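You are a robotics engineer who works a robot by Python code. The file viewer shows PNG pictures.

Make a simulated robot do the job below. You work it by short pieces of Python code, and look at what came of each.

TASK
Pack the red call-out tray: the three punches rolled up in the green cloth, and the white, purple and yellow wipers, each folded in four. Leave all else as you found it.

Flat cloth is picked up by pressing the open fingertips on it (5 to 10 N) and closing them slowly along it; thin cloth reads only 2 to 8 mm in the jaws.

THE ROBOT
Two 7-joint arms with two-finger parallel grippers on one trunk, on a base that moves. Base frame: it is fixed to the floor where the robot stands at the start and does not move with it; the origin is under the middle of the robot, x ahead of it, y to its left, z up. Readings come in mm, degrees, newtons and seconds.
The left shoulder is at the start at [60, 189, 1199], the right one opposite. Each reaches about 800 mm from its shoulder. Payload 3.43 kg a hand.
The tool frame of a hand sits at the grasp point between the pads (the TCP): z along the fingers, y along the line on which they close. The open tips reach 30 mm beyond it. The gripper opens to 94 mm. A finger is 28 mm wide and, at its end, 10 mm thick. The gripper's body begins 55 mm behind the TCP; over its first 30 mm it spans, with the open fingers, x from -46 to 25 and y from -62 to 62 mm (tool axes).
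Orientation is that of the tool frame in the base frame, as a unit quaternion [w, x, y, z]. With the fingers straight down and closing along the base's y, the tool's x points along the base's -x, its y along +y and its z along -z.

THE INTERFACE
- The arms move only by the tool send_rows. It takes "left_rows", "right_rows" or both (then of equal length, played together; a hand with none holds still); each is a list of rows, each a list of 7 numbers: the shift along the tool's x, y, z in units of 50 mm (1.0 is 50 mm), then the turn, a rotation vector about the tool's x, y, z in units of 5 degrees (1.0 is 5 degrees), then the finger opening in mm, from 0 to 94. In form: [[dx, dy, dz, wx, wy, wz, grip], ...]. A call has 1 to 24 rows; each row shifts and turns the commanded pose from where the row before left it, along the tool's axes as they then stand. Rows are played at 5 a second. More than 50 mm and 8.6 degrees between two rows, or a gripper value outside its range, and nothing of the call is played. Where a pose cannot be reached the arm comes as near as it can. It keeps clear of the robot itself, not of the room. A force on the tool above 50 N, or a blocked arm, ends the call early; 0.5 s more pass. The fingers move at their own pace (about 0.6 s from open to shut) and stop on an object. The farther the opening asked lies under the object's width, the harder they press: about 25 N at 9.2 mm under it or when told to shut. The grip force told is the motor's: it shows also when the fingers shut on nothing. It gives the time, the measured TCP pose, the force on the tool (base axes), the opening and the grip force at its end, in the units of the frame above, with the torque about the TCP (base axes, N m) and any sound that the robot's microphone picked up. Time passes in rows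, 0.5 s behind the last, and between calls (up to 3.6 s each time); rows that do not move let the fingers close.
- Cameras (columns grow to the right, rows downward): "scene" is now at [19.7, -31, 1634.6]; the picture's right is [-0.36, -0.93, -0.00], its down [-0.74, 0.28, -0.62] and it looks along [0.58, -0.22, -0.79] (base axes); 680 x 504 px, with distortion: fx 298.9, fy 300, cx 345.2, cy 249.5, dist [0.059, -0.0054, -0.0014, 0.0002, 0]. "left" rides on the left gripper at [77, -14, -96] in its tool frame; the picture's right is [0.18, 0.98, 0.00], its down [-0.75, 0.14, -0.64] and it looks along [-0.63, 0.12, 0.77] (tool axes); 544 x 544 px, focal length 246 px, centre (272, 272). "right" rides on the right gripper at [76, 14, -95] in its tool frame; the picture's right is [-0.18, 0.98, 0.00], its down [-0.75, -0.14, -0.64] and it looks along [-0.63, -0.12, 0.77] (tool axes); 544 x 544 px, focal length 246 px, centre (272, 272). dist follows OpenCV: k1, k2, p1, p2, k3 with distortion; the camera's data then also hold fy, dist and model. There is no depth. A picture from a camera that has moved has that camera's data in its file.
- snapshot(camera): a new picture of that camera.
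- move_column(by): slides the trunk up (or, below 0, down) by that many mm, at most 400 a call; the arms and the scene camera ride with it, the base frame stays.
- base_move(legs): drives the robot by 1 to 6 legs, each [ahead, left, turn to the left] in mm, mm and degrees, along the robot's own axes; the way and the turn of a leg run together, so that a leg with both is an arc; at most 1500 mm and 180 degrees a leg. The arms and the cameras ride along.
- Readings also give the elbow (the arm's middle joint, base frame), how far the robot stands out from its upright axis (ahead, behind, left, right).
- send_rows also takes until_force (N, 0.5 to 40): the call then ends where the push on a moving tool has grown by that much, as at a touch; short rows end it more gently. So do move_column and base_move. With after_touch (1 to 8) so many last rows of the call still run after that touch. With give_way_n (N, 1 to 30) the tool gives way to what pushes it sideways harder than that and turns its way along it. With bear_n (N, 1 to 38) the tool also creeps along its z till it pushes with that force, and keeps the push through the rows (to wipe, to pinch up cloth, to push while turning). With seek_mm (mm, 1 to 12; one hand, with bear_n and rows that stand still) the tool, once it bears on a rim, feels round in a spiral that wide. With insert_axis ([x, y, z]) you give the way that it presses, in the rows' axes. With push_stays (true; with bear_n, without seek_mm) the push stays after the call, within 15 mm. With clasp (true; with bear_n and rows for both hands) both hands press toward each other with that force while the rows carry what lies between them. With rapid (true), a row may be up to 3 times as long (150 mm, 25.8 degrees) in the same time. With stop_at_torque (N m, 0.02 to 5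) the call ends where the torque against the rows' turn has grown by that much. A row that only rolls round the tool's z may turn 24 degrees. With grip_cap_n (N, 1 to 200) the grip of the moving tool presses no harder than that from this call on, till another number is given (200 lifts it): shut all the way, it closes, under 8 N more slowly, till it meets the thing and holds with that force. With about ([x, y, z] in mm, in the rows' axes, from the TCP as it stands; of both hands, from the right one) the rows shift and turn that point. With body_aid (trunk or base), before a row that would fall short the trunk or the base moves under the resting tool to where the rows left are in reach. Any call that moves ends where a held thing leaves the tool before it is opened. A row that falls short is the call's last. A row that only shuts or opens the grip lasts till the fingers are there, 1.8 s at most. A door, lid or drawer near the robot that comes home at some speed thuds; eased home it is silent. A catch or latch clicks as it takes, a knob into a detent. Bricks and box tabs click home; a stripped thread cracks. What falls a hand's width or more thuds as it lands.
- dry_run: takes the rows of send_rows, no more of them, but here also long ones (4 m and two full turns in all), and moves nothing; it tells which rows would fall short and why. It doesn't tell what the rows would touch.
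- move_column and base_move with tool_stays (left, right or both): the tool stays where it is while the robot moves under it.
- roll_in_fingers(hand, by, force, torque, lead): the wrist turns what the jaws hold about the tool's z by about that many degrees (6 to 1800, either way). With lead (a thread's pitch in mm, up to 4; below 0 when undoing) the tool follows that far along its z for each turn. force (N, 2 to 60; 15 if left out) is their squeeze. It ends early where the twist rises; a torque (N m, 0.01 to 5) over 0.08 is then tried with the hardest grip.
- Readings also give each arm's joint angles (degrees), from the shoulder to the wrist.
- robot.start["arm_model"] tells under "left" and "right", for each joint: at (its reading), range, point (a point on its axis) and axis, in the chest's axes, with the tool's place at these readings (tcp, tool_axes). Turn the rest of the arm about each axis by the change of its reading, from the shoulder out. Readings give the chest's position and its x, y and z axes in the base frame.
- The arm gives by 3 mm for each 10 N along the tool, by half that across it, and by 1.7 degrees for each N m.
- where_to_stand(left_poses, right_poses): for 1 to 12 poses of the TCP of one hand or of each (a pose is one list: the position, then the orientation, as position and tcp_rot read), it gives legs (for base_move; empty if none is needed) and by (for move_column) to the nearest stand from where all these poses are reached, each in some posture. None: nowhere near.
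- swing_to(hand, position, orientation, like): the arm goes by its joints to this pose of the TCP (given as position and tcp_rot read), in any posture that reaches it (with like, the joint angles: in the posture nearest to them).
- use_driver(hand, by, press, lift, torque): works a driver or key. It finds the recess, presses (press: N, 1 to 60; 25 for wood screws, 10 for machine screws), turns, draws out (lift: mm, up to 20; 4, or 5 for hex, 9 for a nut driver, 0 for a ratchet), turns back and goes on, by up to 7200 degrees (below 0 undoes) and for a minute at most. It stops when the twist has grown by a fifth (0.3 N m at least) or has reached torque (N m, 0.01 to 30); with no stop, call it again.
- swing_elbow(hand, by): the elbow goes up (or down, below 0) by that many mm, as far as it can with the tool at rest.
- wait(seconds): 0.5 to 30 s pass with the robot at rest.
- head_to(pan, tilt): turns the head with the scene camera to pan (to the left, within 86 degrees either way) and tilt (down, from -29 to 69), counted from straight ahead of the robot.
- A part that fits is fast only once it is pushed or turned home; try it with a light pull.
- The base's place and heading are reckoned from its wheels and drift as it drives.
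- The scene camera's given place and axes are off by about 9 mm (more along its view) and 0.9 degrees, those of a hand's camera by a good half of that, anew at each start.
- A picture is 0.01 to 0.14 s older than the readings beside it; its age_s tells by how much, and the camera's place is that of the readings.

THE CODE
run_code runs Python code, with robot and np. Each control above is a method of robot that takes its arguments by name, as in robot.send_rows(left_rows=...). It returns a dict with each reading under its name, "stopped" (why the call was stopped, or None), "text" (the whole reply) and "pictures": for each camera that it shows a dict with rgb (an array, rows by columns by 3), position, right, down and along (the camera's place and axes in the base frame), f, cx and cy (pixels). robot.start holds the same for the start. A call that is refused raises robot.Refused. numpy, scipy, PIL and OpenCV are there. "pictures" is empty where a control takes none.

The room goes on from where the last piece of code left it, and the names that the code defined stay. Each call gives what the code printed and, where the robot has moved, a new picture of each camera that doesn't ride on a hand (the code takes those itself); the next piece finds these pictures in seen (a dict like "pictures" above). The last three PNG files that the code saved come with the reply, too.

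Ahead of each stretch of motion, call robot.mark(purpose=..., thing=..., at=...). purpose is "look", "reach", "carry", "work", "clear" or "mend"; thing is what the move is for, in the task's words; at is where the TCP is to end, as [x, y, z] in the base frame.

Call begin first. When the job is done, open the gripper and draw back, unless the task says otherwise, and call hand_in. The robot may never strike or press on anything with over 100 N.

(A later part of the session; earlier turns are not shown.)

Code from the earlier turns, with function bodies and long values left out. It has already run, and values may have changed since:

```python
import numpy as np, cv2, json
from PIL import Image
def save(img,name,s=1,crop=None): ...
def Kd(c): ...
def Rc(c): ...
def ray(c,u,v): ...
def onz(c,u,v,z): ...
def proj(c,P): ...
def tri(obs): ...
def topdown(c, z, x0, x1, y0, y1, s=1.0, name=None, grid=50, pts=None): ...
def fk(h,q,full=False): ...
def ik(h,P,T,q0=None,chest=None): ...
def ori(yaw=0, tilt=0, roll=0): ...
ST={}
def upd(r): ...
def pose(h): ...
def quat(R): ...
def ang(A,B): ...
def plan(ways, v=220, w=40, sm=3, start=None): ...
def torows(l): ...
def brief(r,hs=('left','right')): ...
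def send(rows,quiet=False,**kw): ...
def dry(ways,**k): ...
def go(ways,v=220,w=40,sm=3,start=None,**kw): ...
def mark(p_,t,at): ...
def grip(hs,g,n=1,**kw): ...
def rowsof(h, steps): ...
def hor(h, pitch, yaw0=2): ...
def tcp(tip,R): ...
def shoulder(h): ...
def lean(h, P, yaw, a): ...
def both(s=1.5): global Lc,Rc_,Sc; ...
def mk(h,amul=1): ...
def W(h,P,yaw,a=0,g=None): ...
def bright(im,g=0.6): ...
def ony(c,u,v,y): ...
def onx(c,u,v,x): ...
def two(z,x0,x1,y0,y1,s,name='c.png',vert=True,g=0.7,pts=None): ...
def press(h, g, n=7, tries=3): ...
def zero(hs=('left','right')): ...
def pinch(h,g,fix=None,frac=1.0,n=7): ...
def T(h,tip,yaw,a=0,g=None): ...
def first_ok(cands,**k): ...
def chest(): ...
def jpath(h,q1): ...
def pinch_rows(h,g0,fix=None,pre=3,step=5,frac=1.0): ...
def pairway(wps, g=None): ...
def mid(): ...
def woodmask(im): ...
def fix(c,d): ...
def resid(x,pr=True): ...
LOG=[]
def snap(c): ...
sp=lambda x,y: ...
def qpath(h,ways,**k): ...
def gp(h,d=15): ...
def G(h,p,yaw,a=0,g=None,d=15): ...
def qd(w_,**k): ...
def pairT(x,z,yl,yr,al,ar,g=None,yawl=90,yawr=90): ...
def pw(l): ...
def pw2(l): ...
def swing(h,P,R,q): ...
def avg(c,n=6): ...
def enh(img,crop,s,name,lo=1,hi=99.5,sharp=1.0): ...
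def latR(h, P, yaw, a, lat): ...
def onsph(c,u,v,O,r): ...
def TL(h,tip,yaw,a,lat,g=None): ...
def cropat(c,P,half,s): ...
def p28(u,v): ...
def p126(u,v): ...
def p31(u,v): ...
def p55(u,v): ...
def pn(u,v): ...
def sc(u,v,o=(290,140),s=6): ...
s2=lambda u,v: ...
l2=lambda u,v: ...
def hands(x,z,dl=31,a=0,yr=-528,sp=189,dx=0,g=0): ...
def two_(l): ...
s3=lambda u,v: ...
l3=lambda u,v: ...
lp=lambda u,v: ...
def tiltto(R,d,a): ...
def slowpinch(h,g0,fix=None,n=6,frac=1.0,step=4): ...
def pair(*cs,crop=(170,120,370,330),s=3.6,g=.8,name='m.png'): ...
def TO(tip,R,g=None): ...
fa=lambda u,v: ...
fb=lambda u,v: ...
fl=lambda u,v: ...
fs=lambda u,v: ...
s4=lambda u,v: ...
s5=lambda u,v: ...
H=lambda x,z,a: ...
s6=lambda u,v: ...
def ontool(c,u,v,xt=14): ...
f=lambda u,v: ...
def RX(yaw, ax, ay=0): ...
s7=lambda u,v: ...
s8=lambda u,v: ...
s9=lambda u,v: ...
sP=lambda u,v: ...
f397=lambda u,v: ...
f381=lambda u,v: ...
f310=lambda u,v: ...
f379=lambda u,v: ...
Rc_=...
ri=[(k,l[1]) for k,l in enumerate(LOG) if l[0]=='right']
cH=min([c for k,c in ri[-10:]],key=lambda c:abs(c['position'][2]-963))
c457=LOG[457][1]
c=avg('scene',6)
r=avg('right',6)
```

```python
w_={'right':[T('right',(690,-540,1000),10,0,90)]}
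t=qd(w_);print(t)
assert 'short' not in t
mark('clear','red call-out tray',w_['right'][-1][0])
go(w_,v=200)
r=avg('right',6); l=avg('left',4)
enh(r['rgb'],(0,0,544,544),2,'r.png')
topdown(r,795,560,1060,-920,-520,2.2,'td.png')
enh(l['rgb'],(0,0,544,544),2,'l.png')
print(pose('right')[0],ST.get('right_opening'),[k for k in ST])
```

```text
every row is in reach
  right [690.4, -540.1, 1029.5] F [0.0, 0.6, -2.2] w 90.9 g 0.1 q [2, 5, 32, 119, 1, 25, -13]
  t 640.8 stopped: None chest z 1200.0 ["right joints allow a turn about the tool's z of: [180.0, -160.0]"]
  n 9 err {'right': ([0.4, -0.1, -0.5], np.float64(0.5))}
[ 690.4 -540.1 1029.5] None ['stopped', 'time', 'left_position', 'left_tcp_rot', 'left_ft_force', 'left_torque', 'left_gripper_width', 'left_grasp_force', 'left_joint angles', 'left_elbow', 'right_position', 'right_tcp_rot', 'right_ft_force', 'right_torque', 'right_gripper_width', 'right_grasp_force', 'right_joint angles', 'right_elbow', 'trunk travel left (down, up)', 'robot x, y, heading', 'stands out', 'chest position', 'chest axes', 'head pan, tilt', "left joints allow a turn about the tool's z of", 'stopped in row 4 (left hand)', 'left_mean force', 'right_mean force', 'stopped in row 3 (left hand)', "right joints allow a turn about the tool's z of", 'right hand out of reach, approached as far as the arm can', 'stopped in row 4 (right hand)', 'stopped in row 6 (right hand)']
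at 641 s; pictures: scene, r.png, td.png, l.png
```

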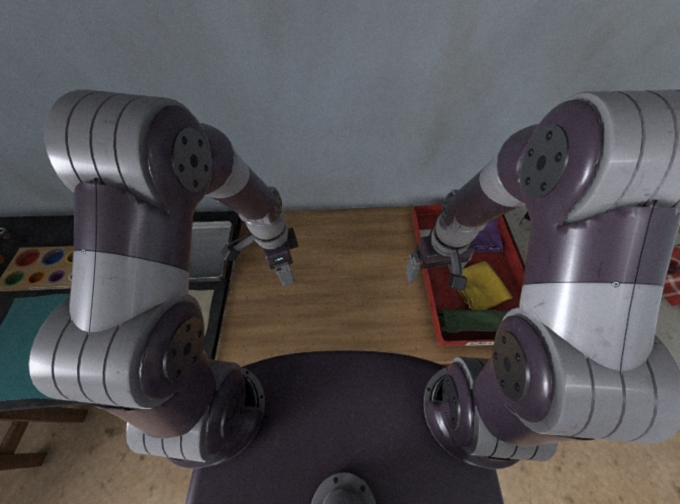

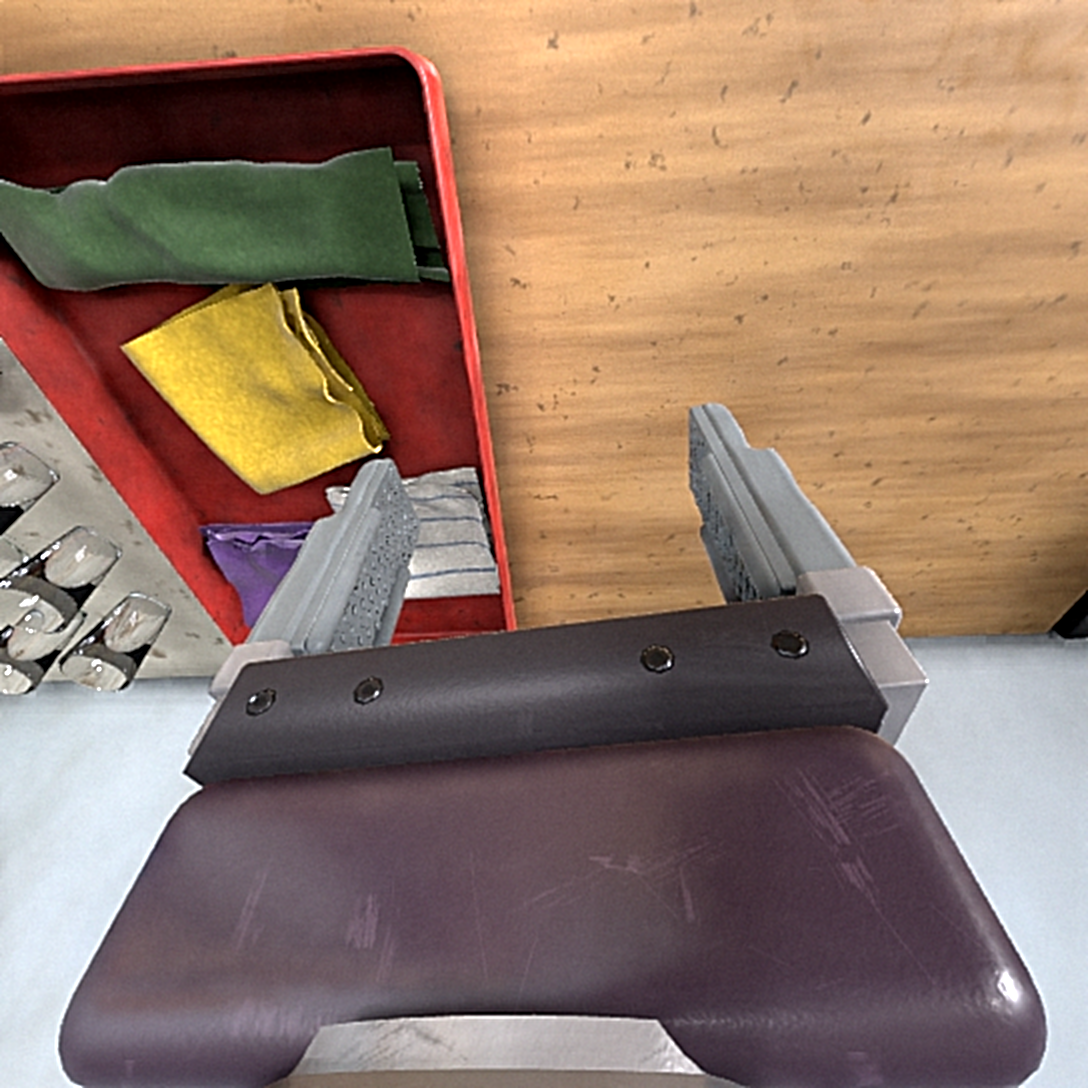

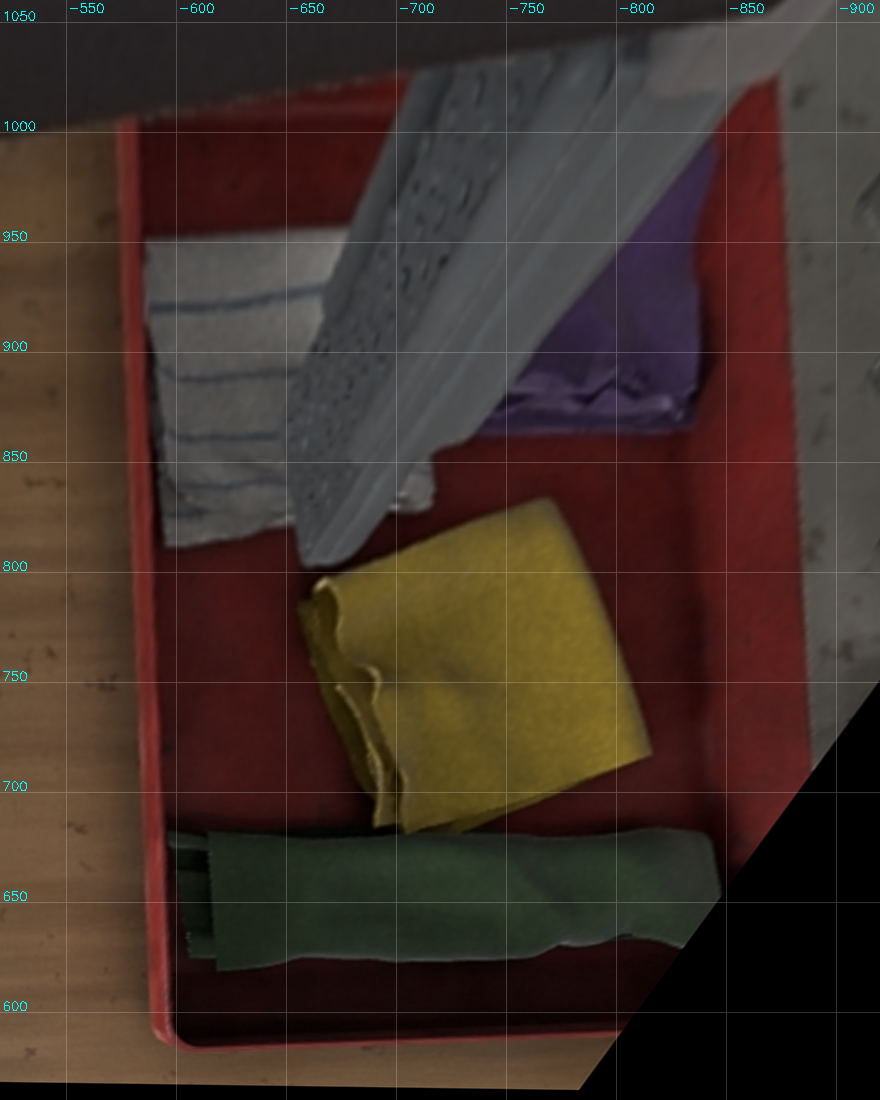

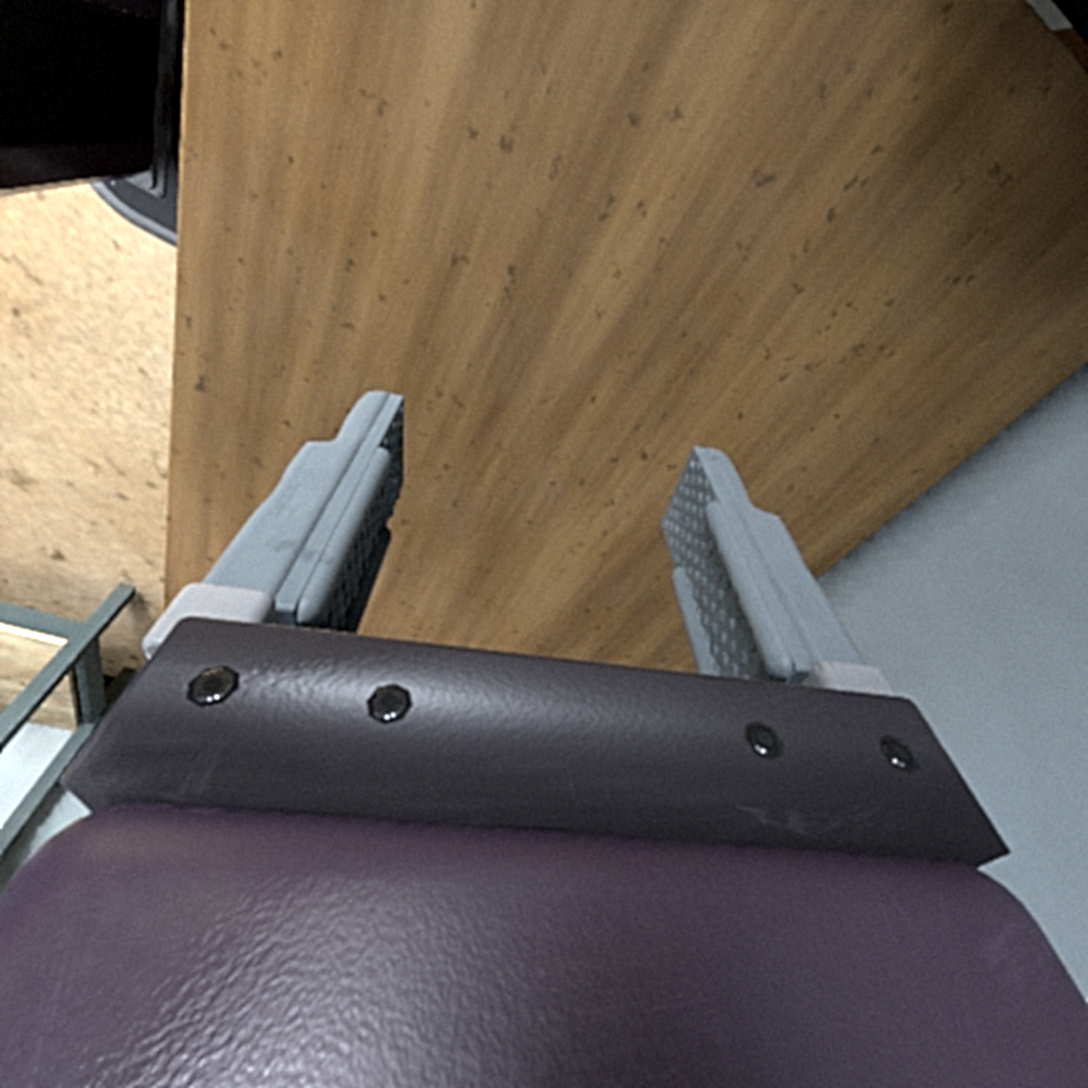

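Request:
hand_in()

```text
Handed in.
```

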